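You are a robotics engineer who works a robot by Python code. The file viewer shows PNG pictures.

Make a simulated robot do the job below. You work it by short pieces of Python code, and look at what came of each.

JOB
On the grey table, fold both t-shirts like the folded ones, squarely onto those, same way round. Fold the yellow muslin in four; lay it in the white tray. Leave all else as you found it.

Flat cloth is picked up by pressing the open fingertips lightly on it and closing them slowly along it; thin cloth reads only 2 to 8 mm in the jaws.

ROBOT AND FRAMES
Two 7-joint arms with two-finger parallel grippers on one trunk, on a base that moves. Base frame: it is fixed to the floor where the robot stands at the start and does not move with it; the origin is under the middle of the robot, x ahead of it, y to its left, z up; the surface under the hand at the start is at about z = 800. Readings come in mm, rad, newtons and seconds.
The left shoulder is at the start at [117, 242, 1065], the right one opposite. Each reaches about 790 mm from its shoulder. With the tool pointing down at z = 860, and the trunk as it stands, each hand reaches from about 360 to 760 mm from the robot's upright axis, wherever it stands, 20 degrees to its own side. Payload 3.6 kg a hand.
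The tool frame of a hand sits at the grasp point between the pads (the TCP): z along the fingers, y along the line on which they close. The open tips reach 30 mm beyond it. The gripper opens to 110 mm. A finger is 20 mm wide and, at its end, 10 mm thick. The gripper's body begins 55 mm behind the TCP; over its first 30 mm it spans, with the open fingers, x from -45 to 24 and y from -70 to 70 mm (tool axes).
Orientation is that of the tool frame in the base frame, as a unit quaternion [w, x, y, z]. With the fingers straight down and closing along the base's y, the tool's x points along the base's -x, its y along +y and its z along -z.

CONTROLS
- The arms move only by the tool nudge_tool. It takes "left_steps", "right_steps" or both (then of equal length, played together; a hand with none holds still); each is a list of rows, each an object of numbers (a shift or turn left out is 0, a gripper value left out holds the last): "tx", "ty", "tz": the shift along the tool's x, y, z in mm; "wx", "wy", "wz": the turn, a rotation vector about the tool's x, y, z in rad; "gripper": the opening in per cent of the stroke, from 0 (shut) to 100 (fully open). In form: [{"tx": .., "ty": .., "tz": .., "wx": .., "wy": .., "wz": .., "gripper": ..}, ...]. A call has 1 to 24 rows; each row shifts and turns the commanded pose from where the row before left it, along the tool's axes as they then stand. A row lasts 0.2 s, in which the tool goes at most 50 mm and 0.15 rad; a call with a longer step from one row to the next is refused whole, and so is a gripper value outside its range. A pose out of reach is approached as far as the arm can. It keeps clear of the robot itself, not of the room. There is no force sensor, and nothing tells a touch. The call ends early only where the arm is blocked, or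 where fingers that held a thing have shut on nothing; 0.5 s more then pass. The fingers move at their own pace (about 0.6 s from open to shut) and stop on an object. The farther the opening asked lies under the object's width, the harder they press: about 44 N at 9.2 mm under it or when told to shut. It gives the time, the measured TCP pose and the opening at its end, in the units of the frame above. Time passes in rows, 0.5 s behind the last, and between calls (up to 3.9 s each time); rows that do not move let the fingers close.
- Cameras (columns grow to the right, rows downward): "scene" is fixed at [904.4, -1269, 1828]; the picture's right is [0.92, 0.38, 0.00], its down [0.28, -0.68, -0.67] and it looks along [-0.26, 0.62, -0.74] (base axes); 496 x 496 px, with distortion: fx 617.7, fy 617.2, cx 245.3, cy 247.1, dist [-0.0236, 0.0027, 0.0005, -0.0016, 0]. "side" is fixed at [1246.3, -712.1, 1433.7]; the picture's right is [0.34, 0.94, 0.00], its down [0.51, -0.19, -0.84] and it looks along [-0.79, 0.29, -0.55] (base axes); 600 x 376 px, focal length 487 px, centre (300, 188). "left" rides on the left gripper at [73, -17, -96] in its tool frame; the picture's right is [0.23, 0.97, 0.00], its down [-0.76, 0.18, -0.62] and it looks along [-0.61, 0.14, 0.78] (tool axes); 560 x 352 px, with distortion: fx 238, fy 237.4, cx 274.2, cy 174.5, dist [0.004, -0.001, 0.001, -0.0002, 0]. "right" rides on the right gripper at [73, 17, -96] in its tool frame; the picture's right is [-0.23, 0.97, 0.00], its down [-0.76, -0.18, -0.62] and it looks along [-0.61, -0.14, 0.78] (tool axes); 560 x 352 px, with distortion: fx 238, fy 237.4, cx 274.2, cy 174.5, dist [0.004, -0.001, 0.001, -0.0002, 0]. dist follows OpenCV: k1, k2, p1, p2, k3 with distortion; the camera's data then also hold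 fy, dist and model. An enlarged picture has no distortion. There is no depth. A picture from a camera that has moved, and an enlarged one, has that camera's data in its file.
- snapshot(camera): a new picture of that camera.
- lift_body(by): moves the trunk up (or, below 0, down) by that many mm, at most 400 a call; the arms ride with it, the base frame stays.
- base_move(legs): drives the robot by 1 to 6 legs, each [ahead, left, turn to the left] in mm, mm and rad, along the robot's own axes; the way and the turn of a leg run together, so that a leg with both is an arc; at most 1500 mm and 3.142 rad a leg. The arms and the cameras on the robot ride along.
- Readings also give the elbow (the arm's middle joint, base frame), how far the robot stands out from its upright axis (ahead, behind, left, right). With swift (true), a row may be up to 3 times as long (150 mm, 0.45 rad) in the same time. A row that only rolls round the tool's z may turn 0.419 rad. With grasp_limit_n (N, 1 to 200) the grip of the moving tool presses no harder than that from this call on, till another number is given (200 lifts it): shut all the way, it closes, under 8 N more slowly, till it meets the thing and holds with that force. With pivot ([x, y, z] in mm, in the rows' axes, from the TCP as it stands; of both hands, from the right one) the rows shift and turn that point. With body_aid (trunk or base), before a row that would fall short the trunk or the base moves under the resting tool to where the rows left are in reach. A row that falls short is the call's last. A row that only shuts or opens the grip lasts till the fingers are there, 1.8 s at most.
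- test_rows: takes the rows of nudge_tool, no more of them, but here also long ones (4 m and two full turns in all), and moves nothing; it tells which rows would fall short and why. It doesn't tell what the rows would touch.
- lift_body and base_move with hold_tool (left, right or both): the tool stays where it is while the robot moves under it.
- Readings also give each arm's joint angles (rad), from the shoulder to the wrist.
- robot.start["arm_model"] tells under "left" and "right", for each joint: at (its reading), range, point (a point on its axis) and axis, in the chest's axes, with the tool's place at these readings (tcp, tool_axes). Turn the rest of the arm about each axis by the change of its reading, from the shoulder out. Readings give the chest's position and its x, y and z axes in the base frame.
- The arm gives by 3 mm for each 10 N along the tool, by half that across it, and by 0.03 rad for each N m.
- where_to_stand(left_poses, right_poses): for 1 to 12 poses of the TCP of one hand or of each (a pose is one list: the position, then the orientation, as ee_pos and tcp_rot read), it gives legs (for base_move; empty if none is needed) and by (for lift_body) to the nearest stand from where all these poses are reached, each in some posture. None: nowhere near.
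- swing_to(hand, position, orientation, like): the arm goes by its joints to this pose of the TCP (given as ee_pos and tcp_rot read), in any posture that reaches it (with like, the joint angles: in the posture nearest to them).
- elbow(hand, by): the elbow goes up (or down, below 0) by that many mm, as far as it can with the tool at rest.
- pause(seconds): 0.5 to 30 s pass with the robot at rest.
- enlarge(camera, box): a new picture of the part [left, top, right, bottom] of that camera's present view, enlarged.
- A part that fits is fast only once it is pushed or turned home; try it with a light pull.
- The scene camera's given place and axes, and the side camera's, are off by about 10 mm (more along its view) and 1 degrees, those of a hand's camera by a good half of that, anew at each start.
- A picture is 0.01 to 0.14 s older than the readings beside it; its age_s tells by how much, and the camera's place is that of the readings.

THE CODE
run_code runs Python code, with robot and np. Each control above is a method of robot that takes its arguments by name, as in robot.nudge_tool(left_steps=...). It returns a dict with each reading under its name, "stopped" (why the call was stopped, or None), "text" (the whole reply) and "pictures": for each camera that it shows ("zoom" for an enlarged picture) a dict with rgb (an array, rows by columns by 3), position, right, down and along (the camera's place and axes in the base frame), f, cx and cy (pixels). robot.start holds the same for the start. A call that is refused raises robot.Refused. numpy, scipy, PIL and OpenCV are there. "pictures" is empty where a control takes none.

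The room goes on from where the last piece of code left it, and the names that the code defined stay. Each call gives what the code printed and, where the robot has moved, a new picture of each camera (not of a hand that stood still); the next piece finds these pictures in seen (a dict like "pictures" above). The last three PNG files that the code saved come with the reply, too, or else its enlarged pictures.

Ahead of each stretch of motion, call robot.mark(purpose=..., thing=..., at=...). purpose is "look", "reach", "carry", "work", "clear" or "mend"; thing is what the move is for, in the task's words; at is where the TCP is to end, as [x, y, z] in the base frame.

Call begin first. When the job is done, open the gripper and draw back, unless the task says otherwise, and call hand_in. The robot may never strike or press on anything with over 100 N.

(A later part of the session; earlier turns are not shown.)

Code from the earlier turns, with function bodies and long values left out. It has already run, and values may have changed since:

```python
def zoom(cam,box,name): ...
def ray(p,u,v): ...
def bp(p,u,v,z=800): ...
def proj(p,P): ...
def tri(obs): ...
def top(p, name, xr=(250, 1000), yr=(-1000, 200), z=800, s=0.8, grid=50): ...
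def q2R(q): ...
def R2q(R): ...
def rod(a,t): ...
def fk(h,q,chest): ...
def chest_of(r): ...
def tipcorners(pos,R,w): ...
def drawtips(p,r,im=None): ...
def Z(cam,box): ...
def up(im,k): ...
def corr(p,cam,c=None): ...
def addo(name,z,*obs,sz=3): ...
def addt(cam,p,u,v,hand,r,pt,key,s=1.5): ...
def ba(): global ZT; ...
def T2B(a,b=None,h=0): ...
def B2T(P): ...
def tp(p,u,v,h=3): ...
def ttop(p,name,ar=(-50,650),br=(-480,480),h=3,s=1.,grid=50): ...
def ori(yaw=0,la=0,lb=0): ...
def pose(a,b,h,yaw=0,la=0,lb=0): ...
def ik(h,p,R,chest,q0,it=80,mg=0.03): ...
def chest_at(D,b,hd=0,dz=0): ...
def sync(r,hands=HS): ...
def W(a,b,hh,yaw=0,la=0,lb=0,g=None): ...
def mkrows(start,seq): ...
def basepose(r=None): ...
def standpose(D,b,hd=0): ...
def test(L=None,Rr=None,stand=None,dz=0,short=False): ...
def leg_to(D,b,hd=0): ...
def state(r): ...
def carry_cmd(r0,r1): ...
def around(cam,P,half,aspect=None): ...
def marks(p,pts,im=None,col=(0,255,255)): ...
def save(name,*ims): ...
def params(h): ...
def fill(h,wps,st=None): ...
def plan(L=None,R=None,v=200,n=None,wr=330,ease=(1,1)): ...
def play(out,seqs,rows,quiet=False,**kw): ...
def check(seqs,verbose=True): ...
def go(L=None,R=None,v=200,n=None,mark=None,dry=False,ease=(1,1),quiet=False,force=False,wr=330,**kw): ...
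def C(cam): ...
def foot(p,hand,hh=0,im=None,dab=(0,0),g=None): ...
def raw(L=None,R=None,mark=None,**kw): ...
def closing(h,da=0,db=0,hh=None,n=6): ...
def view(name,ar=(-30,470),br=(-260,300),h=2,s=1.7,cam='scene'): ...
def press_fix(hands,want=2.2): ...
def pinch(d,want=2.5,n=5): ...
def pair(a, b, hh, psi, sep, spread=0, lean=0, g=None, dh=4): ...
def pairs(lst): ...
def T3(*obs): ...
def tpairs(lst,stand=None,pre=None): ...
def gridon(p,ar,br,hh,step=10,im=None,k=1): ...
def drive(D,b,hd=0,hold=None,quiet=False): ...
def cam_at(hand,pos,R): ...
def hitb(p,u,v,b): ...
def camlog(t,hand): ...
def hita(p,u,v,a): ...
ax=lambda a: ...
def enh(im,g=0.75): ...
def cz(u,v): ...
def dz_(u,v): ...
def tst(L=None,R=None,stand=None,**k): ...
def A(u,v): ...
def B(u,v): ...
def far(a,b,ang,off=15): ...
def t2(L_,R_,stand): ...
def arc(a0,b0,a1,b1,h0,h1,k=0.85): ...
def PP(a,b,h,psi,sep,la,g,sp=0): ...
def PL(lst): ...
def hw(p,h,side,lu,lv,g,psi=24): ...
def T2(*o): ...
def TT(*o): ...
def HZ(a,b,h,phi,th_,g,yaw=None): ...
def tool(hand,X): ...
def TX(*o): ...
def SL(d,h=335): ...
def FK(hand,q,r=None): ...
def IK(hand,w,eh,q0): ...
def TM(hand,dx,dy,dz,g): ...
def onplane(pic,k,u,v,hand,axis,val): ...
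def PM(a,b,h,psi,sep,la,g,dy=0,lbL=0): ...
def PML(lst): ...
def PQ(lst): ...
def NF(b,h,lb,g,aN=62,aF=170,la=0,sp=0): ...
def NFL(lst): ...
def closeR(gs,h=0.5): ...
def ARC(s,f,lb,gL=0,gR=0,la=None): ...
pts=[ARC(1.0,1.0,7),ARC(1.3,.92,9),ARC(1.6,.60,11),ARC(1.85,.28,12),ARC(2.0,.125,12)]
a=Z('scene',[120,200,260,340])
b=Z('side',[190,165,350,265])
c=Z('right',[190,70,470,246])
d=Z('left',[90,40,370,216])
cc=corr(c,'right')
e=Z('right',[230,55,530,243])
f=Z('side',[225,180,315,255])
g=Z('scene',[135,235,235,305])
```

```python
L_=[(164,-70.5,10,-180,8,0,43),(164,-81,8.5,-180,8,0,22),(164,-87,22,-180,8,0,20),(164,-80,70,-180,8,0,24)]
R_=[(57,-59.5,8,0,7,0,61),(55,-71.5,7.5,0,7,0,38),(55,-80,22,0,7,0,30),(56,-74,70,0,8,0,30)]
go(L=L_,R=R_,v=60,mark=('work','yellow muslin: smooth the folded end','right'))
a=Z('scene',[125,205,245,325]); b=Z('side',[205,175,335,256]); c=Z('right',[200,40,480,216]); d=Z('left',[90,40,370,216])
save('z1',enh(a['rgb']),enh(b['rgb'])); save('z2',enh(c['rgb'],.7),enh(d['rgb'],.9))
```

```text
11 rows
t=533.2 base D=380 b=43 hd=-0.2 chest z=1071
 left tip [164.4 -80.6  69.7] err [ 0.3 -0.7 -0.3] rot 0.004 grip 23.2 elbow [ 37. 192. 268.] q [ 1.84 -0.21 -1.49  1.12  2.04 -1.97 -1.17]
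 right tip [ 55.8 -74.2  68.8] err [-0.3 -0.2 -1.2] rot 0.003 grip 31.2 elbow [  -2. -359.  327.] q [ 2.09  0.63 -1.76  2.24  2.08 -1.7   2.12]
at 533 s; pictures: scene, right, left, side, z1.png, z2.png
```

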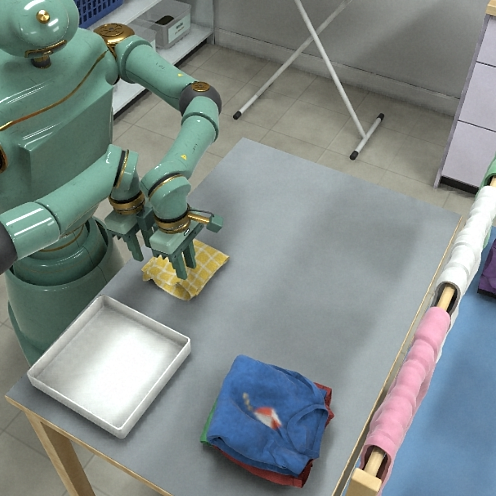

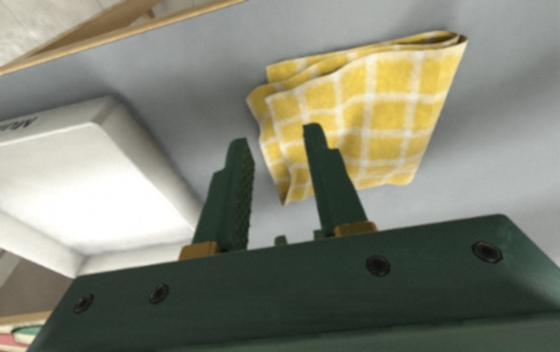

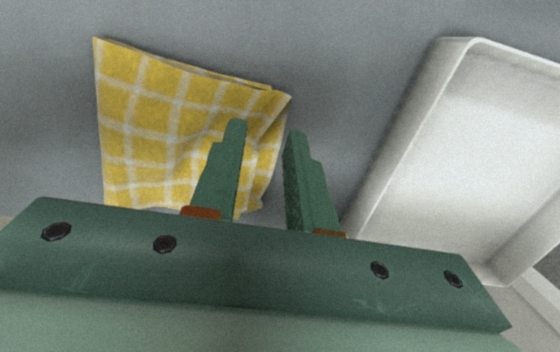

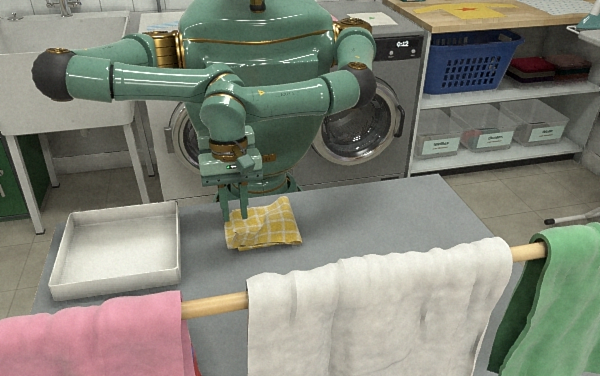

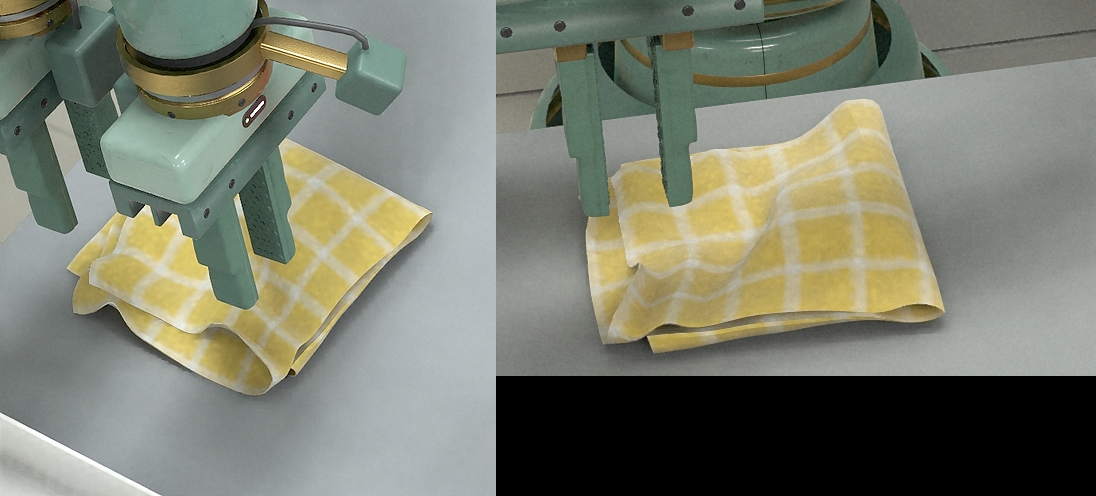

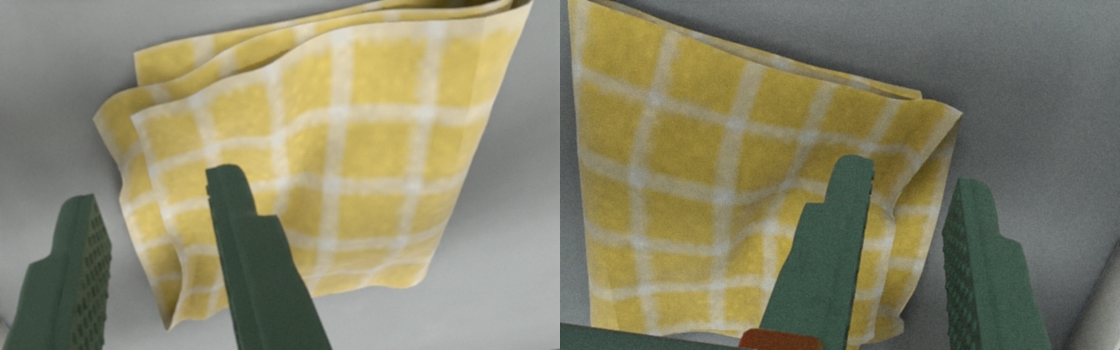

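```python
aa=corr(a,'scene'); bb=corr(b,'side'); c=Z('right',[220,10,520,220]); cc=corr(c,'right'); d=Z('left',[60,20,360,230]); dd=corr(d,'left')
ims=[ttop(p,None,ar=(10,220),br=(-120,100),h=6,s=2.5,grid=20) for p in (aa,bb,cc,dd)]
save('z1',ims[0],ims[1]); save('z2',ims[2],ims[3])
```

```text
at 533 s; pictures: z1.png, z2.png
```

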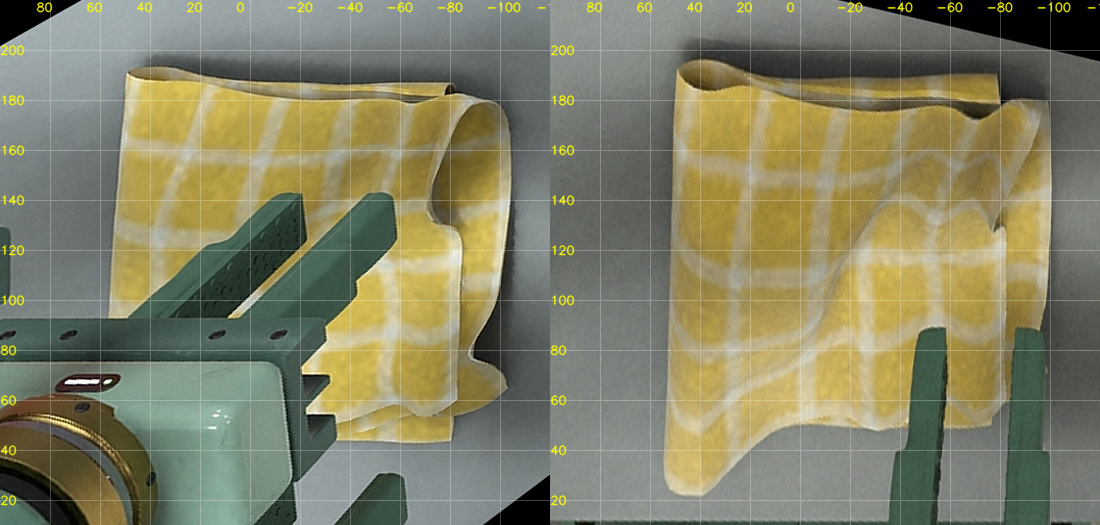

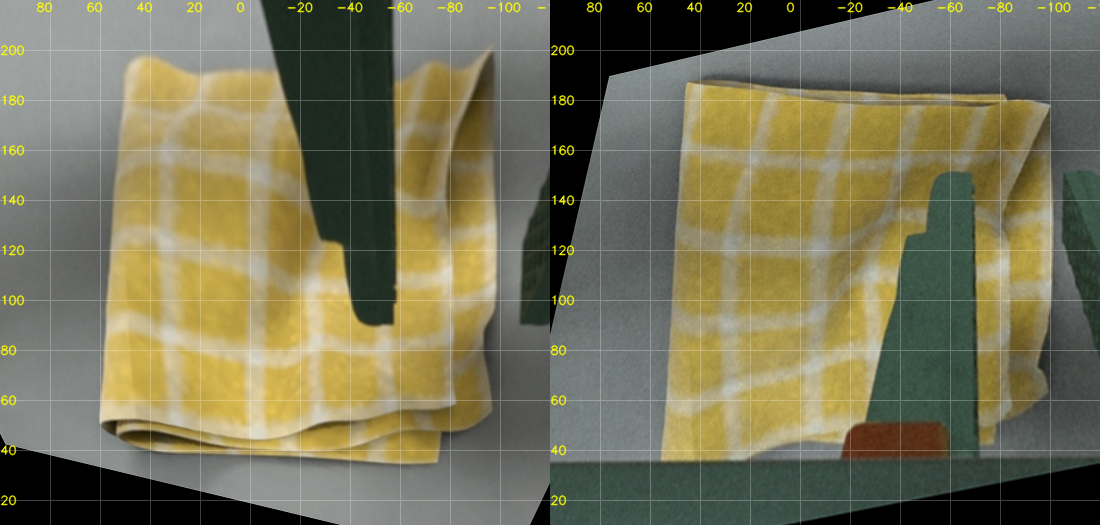

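```python
L_=[(160,-82,30,-180,6,7,48),(160,-82,0.6,-180,5,7,50)]
R_=[(58,-82,34,0,5,7,48),(58,-82,5.2,0,4,7,50)]
print(go(L=L_,R=R_,v=110,dry=True))
go(L=L_,R=R_,v=110,mark=('reach','yellow muslin: overhanging edge','right'))
a=Z('scene',[125,215,245,335]); b=Z('side',[195,180,325,261]); c=Z('right',[190,70,410,208]); d=Z('left',[150,60,370,198])
save('z1',enh(a['rgb']),enh(b['rgb'])); save('z2',enh(c['rgb'],.6),enh(d['rgb'],.8))
```

```text
test: 6 rows; every row is in reach
True
6 rows
t=534.8 base D=380 b=43 hd=-0.2 chest z=1072
 left tip [160.5 -82.5   2.4] err [ 0.3 -0.3  1.8] rot 0.008 grip 49.2 elbow [ 20. 155. 235.] q [ 1.73 -0.33 -1.57  0.9   1.98 -1.97 -1.25]
 right tip [ 58.  -82.5   6.9] err [-0.2 -0.4  1.7] rot 0.007 grip 50.0 elbow [ -17. -389.  264.] q [ 1.84  0.74 -1.73  2.21  1.88 -1.57  1.95]
at 535 s; pictures: scene, right, left, side, z1.png, z2.png
```

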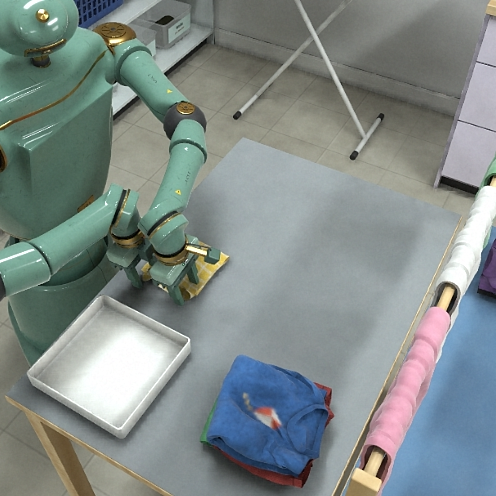

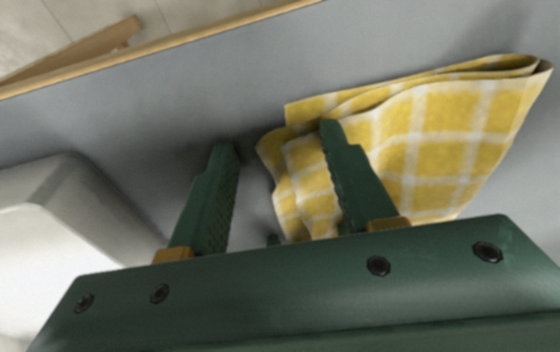

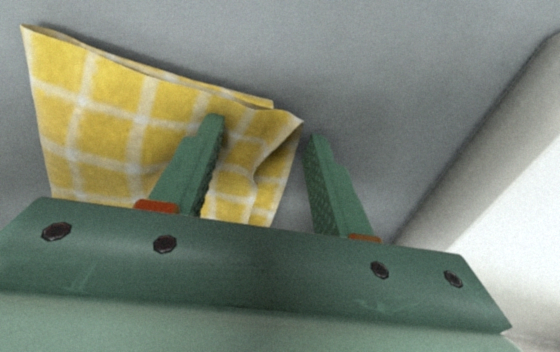

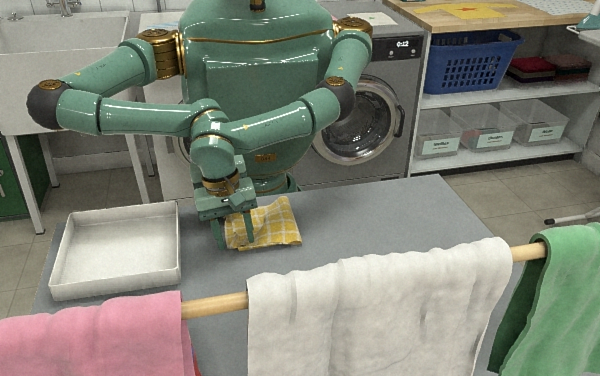

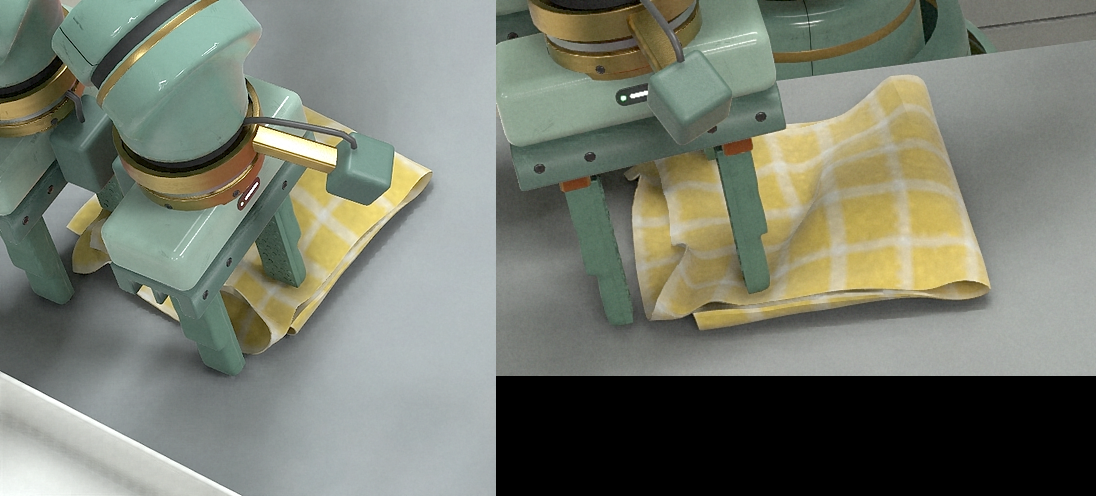

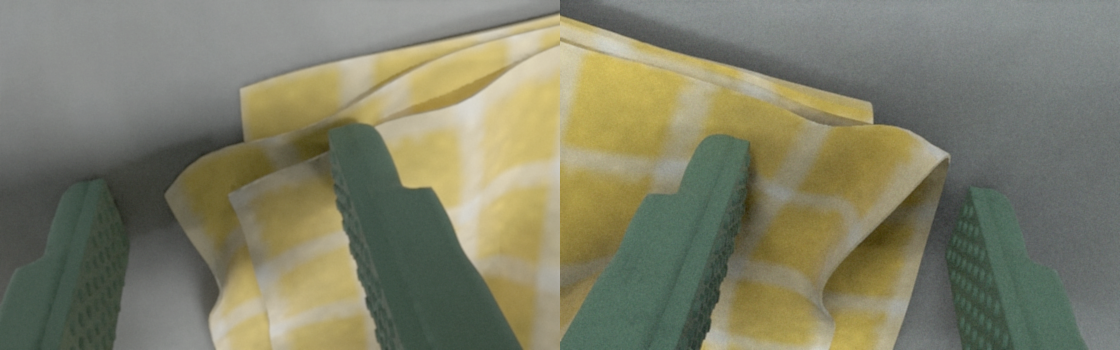

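```python
L_=[(160,-57,1.2,-180,5,7,50)]
R_=[(59,-69.5,4.4,0,3,8,25)]
go(L=L_,R=R_,v=25,mark=('work','yellow muslin: square the edges','right'))
a=Z('scene',[125,215,245,335]); b=Z('side',[195,180,325,261]); c=Z('right',[220,40,500,216]); d=Z('left',[80,20,360,196])
save('z1',enh(a['rgb']),enh(b['rgb'])); save('z2',enh(c['rgb'],.6),enh(d['rgb'],.8))
```

```text
7 rows
t=536.5 base D=380 b=43 hd=-0.2 chest z=1072
 left tip [159.9 -58.9   2.1] err [-0.2 -1.7  0.9] rot 0.008 grip 49.6 elbow [ 32. 184. 234.] q [ 1.73 -0.23 -1.57  1.05  2.   -1.98 -1.2 ]
 right tip [ 57.6 -72.1   5.4] err [-1.4 -2.2  1. ] rot 0.014 grip 25.2 elbow [  -9. -380.  263.] q [ 1.84  0.71 -1.72  2.18  1.9  -1.57  1.94]
at 537 s; pictures: scene, right, left, side, z1.png, z2.png
```

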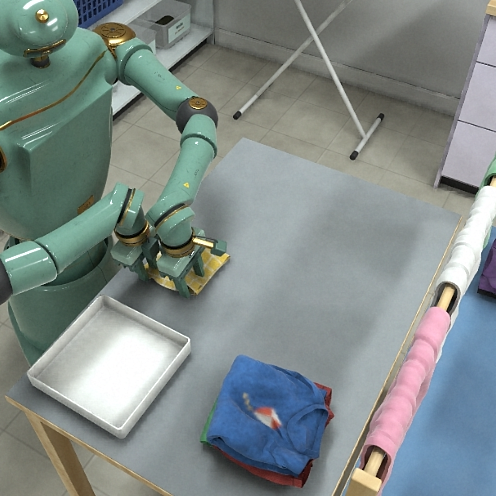

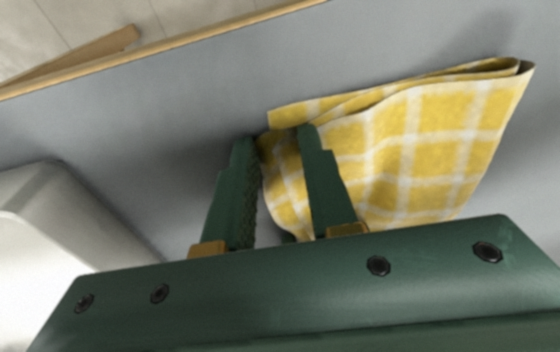

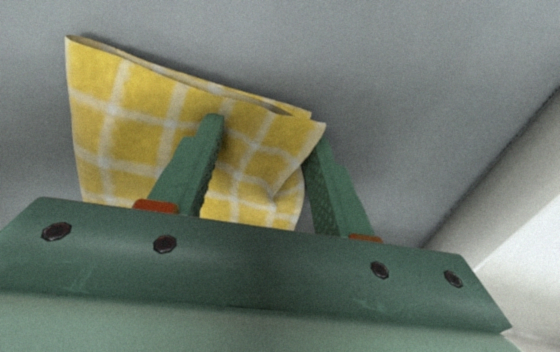

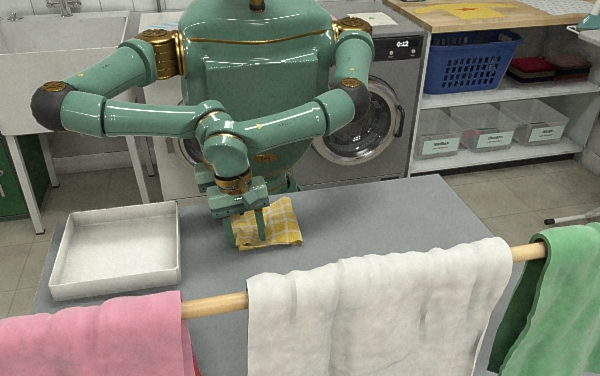

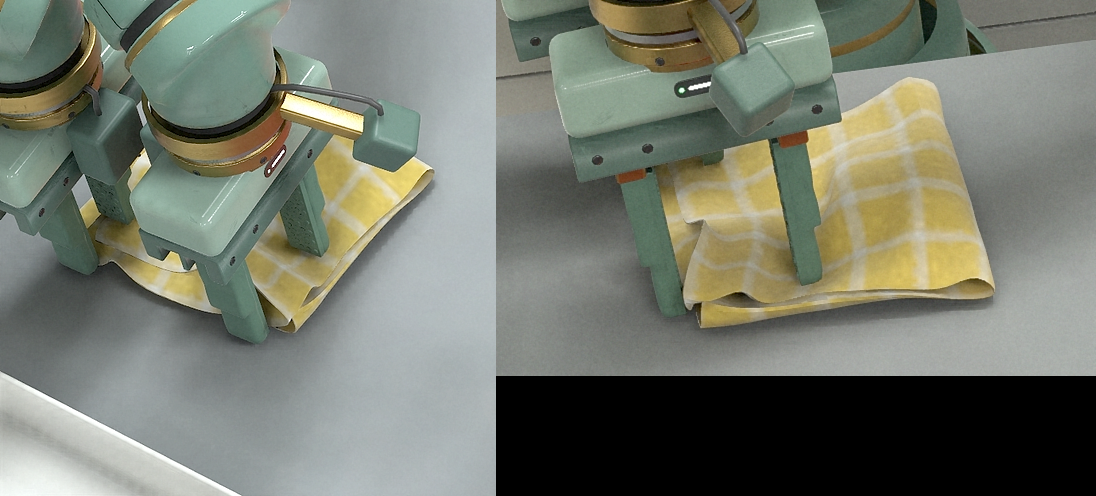

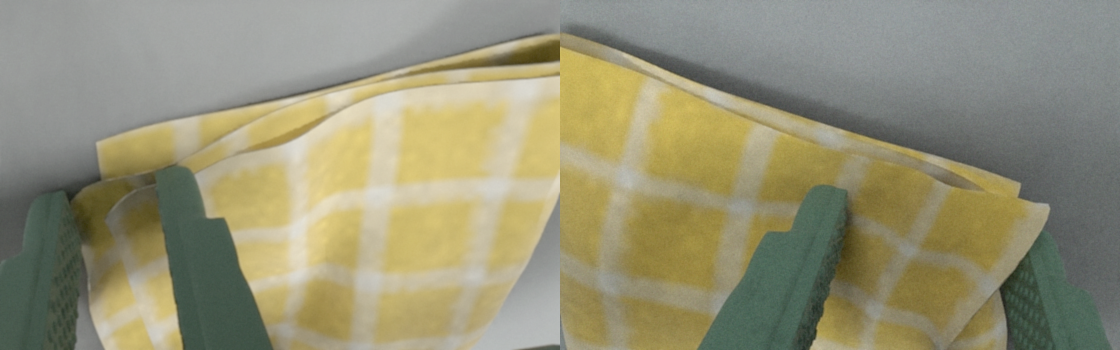

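```python
L_=[(160,-56,12,-180,5,6,50),(162,-45,50,-180,5,5,50),(172,90,110,-178,4,0,50),(185,230,140,-175,2,0,50),(190,290,150,-172,2,0,50)]
R_=[(58,-71,14,0,3,7,27),(58,-66,48,0,4,5,30),(60,-20,62,0,4,2,34),(100,32,58,0,3,-1,38),(116,44,45,0,2,-2,38)]
print(go(L=L_,R=R_,v=200,dry=True))
go(L=L_,R=R_,v=200,mark=('reach','yellow muslin: folded edge','right'))
a=Z('scene',[125,205,255,335]); b=Z('side',[200,175,340,263]); c=Z('right',[60,50,360,238])
ims=[ttop(corr(p,k),None,ar=(10,220),br=(-110,90),h=5,s=2.2,grid=20) for p,k in ((a,'scene'),(b,'side'),(c,'right'))]
save('z1',enh(a['rgb']),enh(b['rgb'])); save('z2',*ims)
```

```text
test: 12 rows; every row is in reach
True
12 rows
t=539.4 base D=380 b=43 hd=-0.2 chest z=1072
 left tip [190.3 290.2 150.5] err [0.3 0.3 0.5] rot 0.004 grip 49.2 elbow [-22. 483. 300.] q [ 1.96  0.78 -1.4   1.62  2.44 -2.24 -1.34]
 right tip [115.1  43.7  43.4] err [-0.9 -0.2 -1.6] rot 0.003 grip 37.2 elbow [  45. -228.  308.] q [ 1.99  0.18 -1.75  1.66  2.19 -1.73  1.99]
at 539 s; pictures: scene, right, left, side, z1.png, z2.png
```

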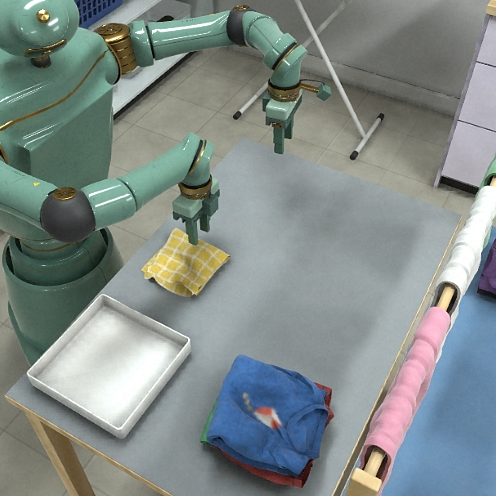

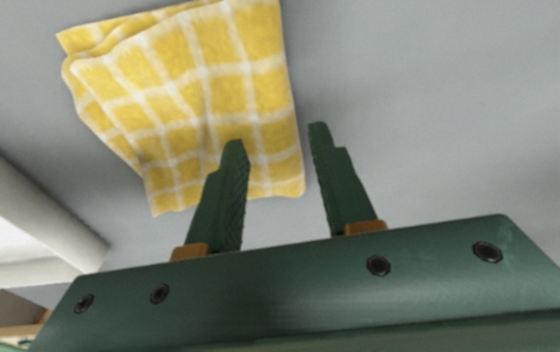

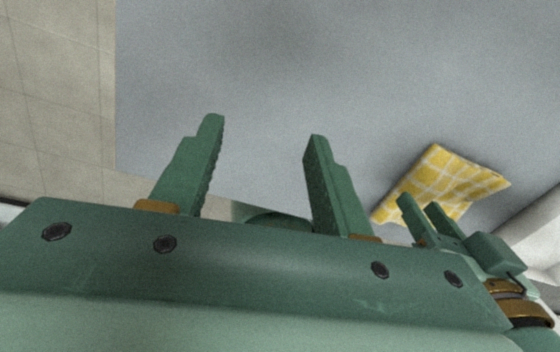

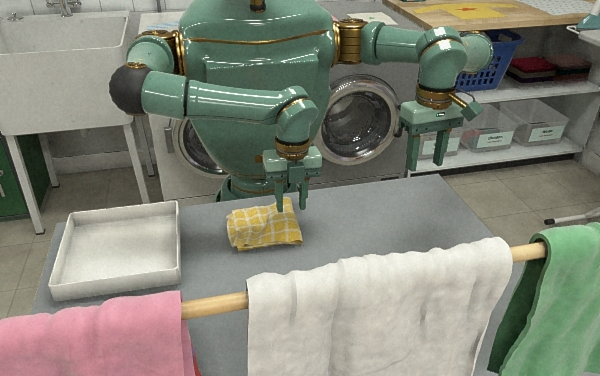

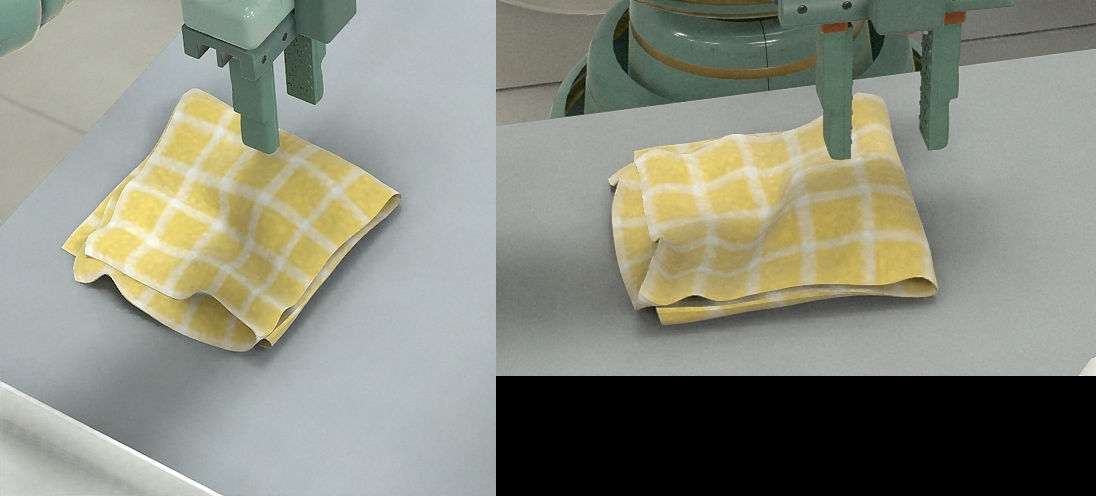

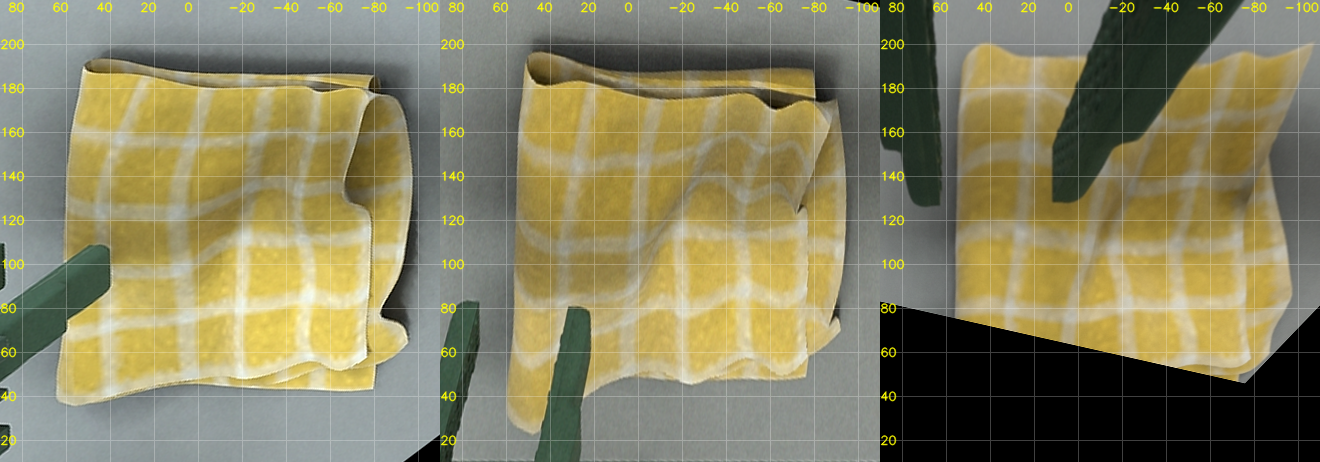

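```python
go(R=[(116,42.5,16,0,1.5,-3,44),(116,42,0.8,0,1,-3,44)],v=70,mark=('reach','yellow muslin: folded edge','right'),quiet=True)
raw(R=[(116,20+g/2,h,0,1,lb,g) for g,lb,h in [(44,-3,.8),(39,-3,.8),(34,-3,.9),(30,-2.5,1.2),(26,-2,1.5),(22,-1,1.8)]])
a=Z('scene',[125,205,255,335]); b=Z('side',[220,175,340,250]); c=Z('right',[170,20,390,158])
save('z1',enh(a['rgb']),enh(b['rgb'])); save('z2',enh(c['rgb'],.7))
```

```text
6 rows
t=542.2 base D=380 b=43 hd=-0.2 chest z=1071
 left tip [189.9 290.  150. ] err [-0.1  0.   0. ] rot 0.004 grip 49.2 elbow [-22. 483. 300.] q [ 1.96  0.78 -1.41  1.62  2.44 -2.24 -1.34]
 right tip [115.1  33.3   4. ] err [-0.8  2.3  2.2] rot 0.001 grip 22.8 elbow [  47. -241.  277.] q [ 1.89  0.22 -1.76  1.68  2.09 -1.68  1.96]
at 542 s; pictures: scene, right, side, z1.png, z2.png
```

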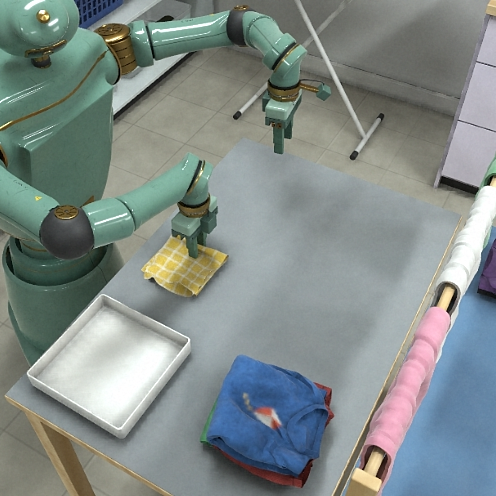

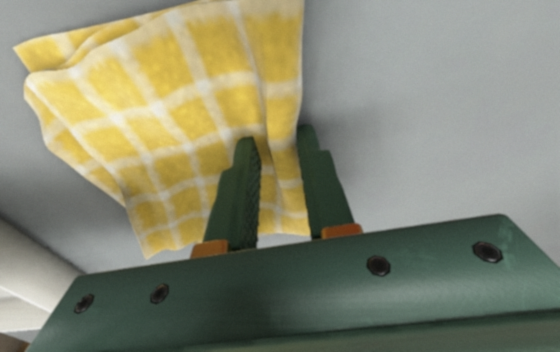

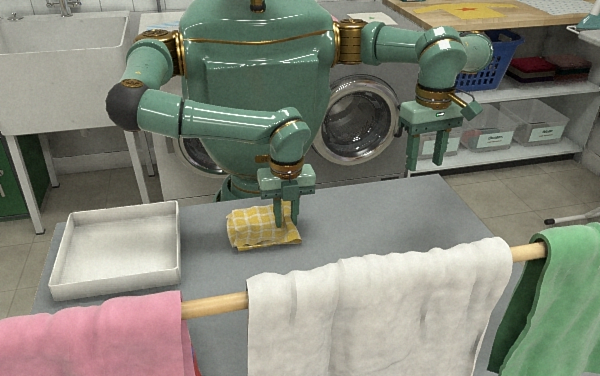

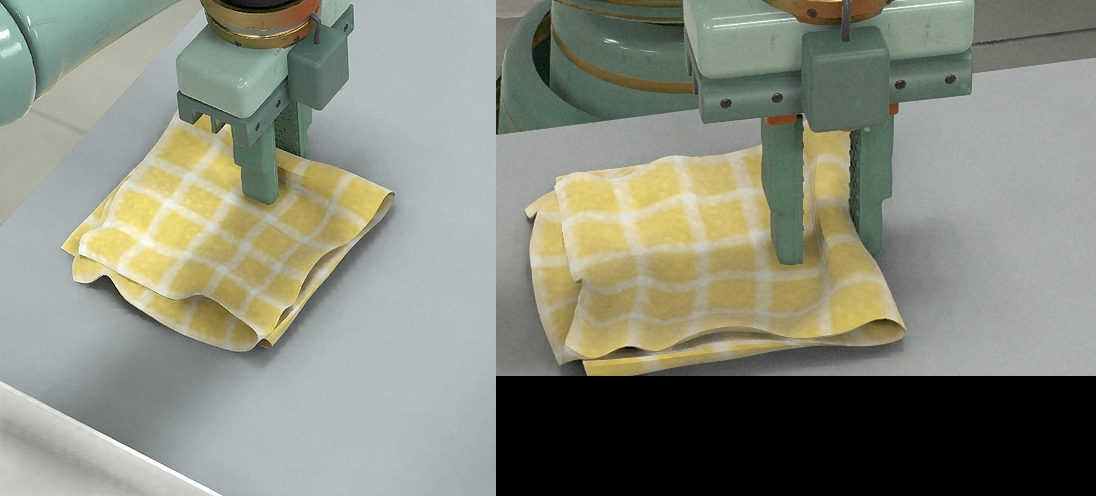

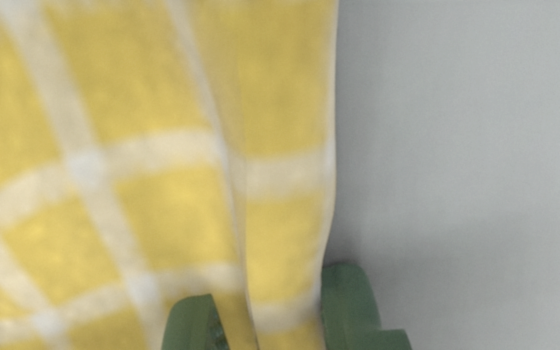

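```python
raw(R=[(116,20+g/2,h,0,1,lb,g) for g,lb,h in [(18,0,2.0),(14,0,2.2),(9,0,2.4)]]+[(116,23.5,2.6,0,1,0,0)]*3)
a=Z('scene',[125,205,255,335]); b=Z('side',[220,185,340,260]); c=Z('right',[100,0,380,176])
save('z1',enh(a['rgb']),enh(b['rgb'])); save('z2',enh(c['rgb'],.9))
```

```text
6 rows
t=543.5 base D=380 b=43 hd=-0.2 chest z=1071
 left tip [189.8 289.6 150.1] err [-0.3 -0.4  0.1] rot 0.004 grip 49.2 elbow [-22. 483. 300.] q [ 1.96  0.78 -1.41  1.62  2.44 -2.24 -1.34]
 right tip [114.8  24.3   5.2] err [-1.4  0.8  2.6] rot 0.007 grip 7.2 elbow [  44. -253.  275.] q [ 1.89  0.26 -1.75  1.71  2.07 -1.67  1.95]
at 544 s; pictures: scene, right, side, z1.png, z2.png
```

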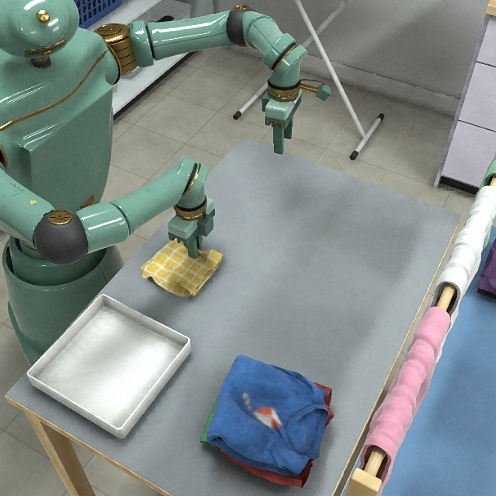

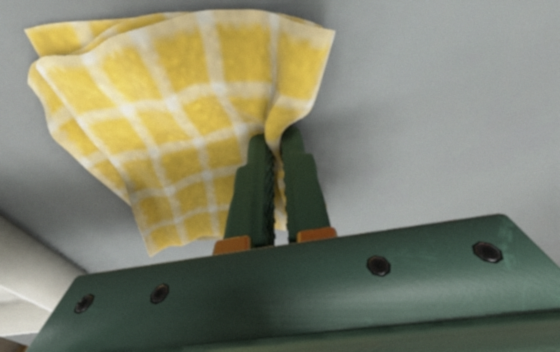

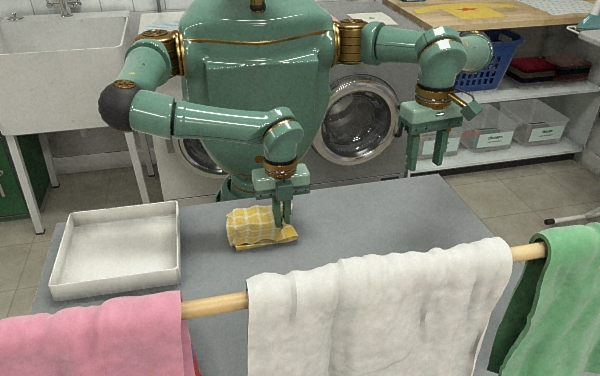

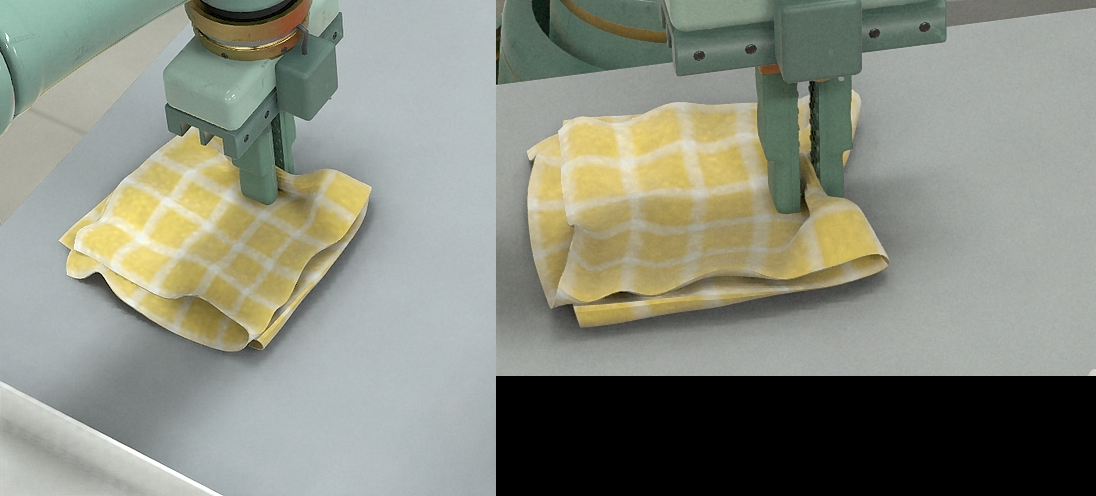

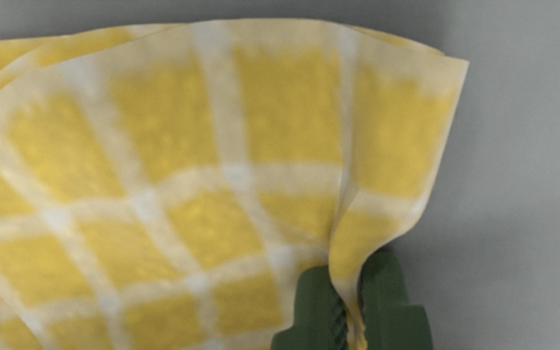

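```python
go(R=[(116,20,16,0,1,0,0),(116,2,48,0,1,0,0),(116,-18,78,0,1,0,0)],v=80,mark=('carry','yellow muslin to the white tray','right'))
a=Z('scene',[115,190,255,330]); b=Z('side',[200,160,350,254]); c=Z('right',[130,0,410,176])
save('z1',enh(a['rgb']),enh(b['rgb'])); save('z2',enh(c['rgb'],.8))
```

```text
8 rows
t=549.6 base D=380 b=43 hd=-0.2 chest z=1071
 left tip [190.3 289.7 149.9] err [ 0.2 -0.3 -0.1] rot 0.004 grip 49.2 elbow [-22. 483. 300.] q [ 1.96  0.78 -1.41  1.62  2.44 -2.24 -1.34]
 right tip [115.5 -17.8  76.8] err [-0.6  0.3 -1.2] rot 0.004 grip 6.8 elbow [  29. -294.  324.] q [ 2.05  0.4  -1.72  1.81  2.26 -1.76  1.93]
at 550 s; pictures: scene, right, side, z1.png, z2.png
```

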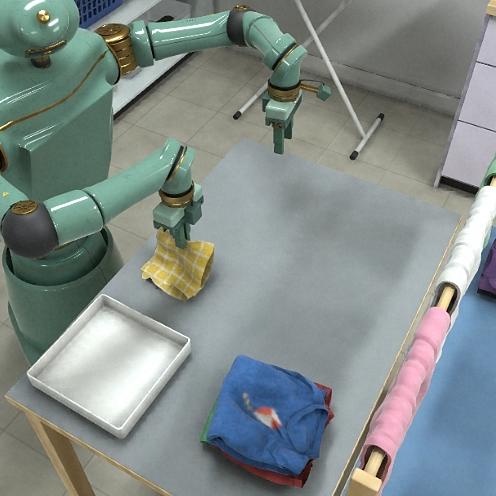

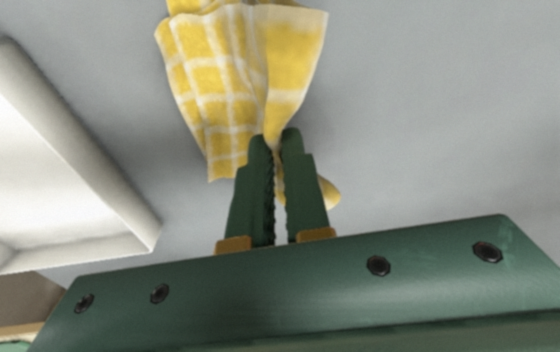

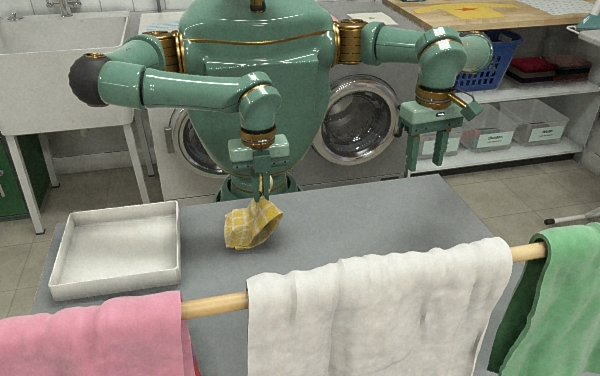

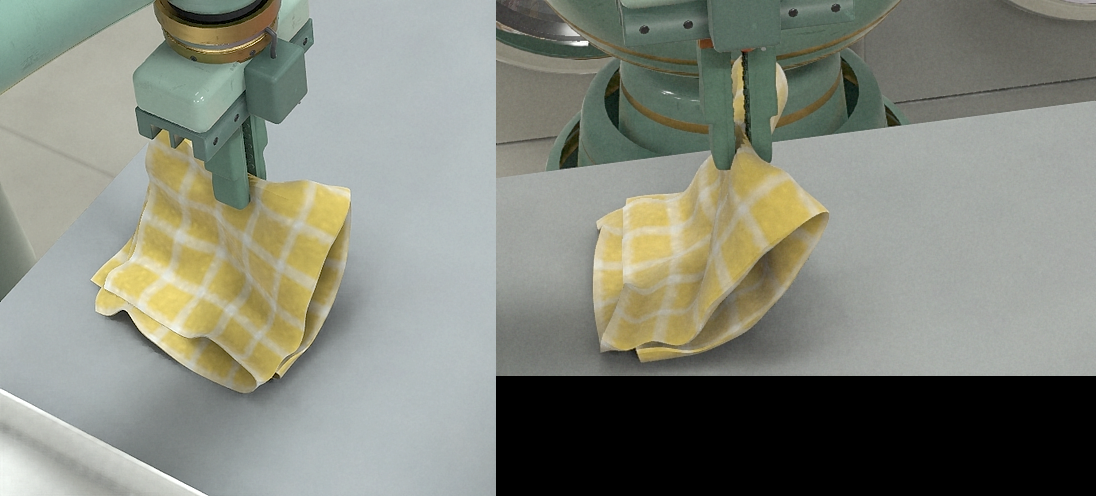

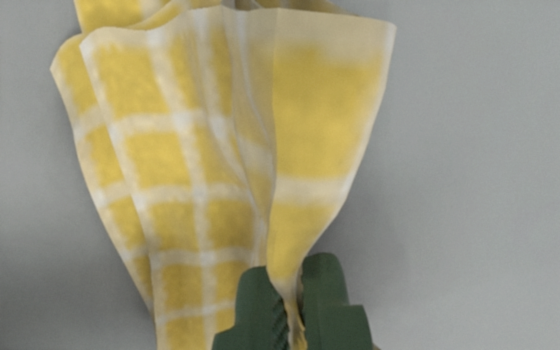

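```python
d=Z('left',[400,150,530,232]); c=Z('right',[140,0,300,100])
t1=Z('scene',[15,275,205,455]); t2_=Z('side',[35,190,195,310])
save('z1',enh(d['rgb']),enh(c['rgb'],.9))
ims=[ttop(corr(p,k),None,ar=(-20,280),br=(-440,-130),h=37,s=1.8,grid=20) for p,k in ((t1,'scene'),(t2_,'side'))]
save('z2',*ims)
```

```text
at 550 s; pictures: z1.png, z2.png
```

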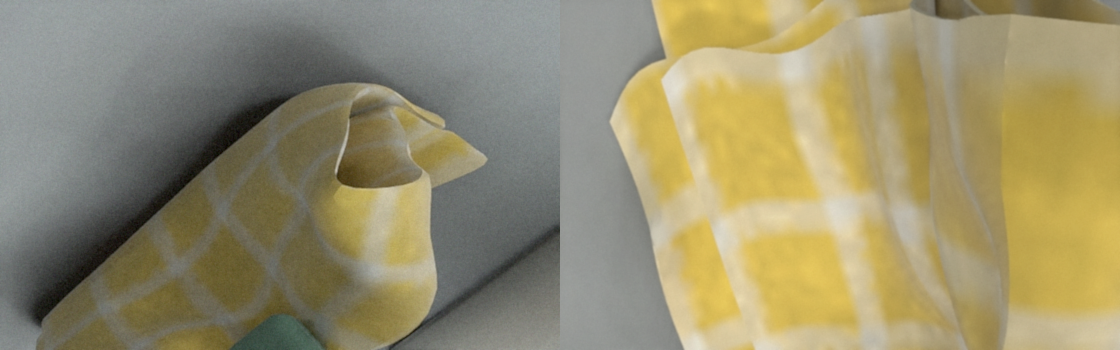

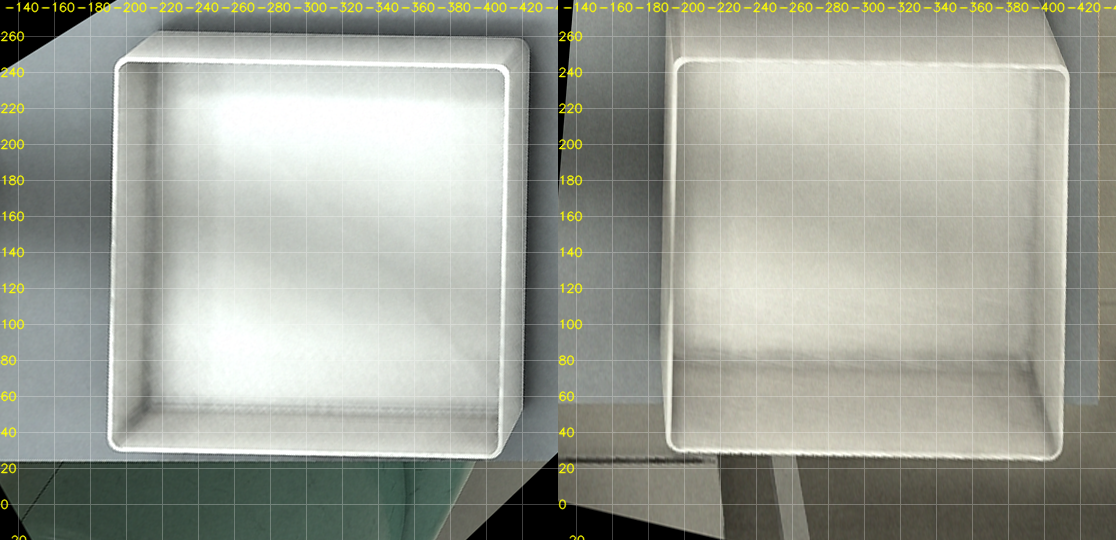

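```python
go(R=[(117,-42,110,0,1,0,0),(122,-80,130,0,1,2,0),(132,-140,130,-1,1,6,0)],v=110,mark=('carry','yellow muslin to the white tray','right'))
a=Z('scene',[75,190,235,350]); b=Z('side',[140,150,310,257])
save('z1',enh(a['rgb']),enh(b['rgb']))
```

```text
9 rows
t=551.8 base D=380 b=43 hd=-0.2 chest z=1072
 left tip [190.4 289.6 149.8] err [ 0.4 -0.4 -0.2] rot 0.004 grip 49.2 elbow [-22. 483. 300.] q [ 1.96  0.78 -1.4   1.62  2.44 -2.24 -1.34]
 right tip [ 131.2 -139.9  128.6] err [-0.7  0.3 -1.3] rot 0.008 grip 7.2 elbow [ -33. -401.  326.] q [ 2.1   0.8  -1.63  1.88  2.4  -1.86  1.69]
at 552 s; pictures: scene, right, side, z1.png
```

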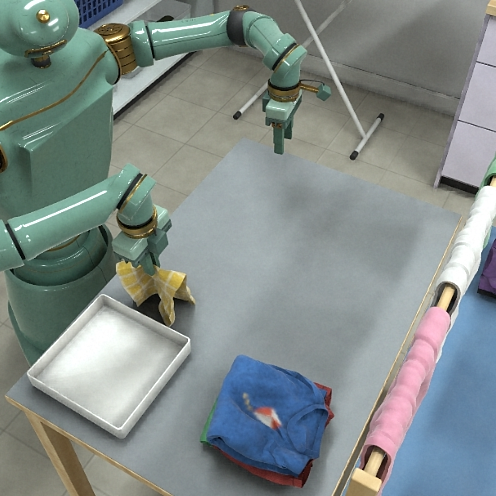

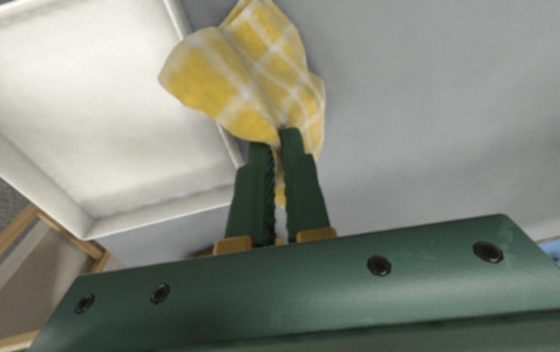

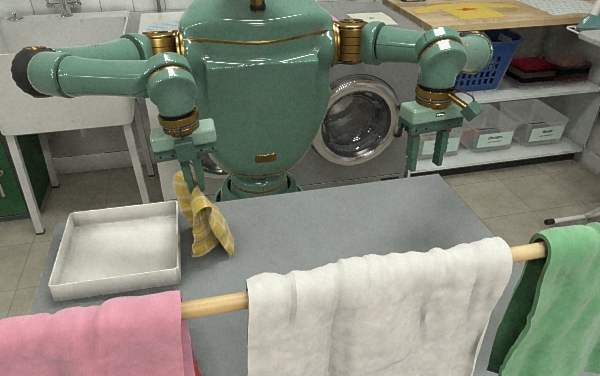

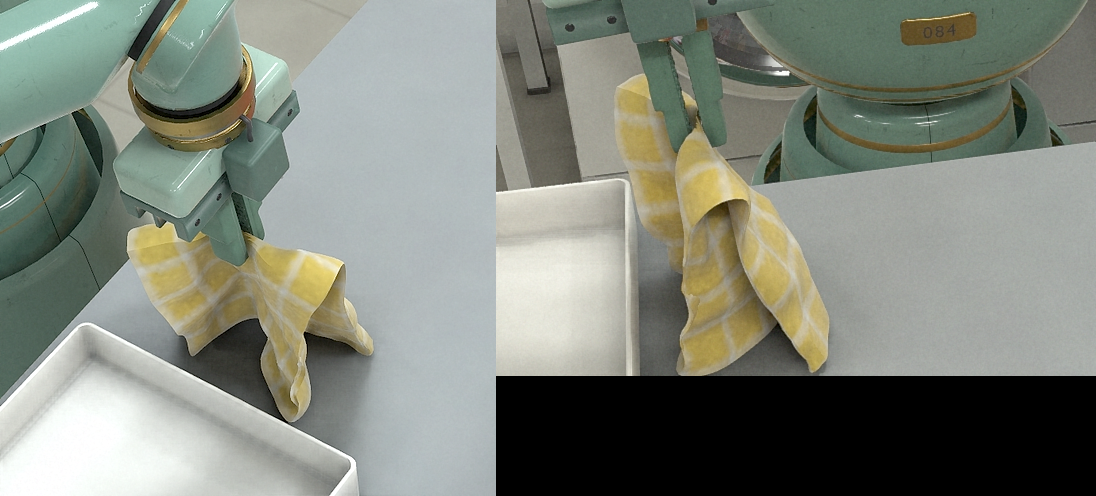

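```python
b=Z('side',[150,165,300,275]); a=Z('scene',[100,245,210,335]); aa=corr(a,'scene'); bb=corr(b,'side')
print(a['rgb'].shape,b['rgb'].shape)
l=Z('left',[400,120,560,260])
save('z1',up(enh(a['rgb']),1.3),up(enh(b['rgb']),1.4)); save('z2',enh(l['rgb']))
```

```text
(496, 496, 3) (376, 600, 3)
at 552 s; pictures: z1.png, z2.png
```

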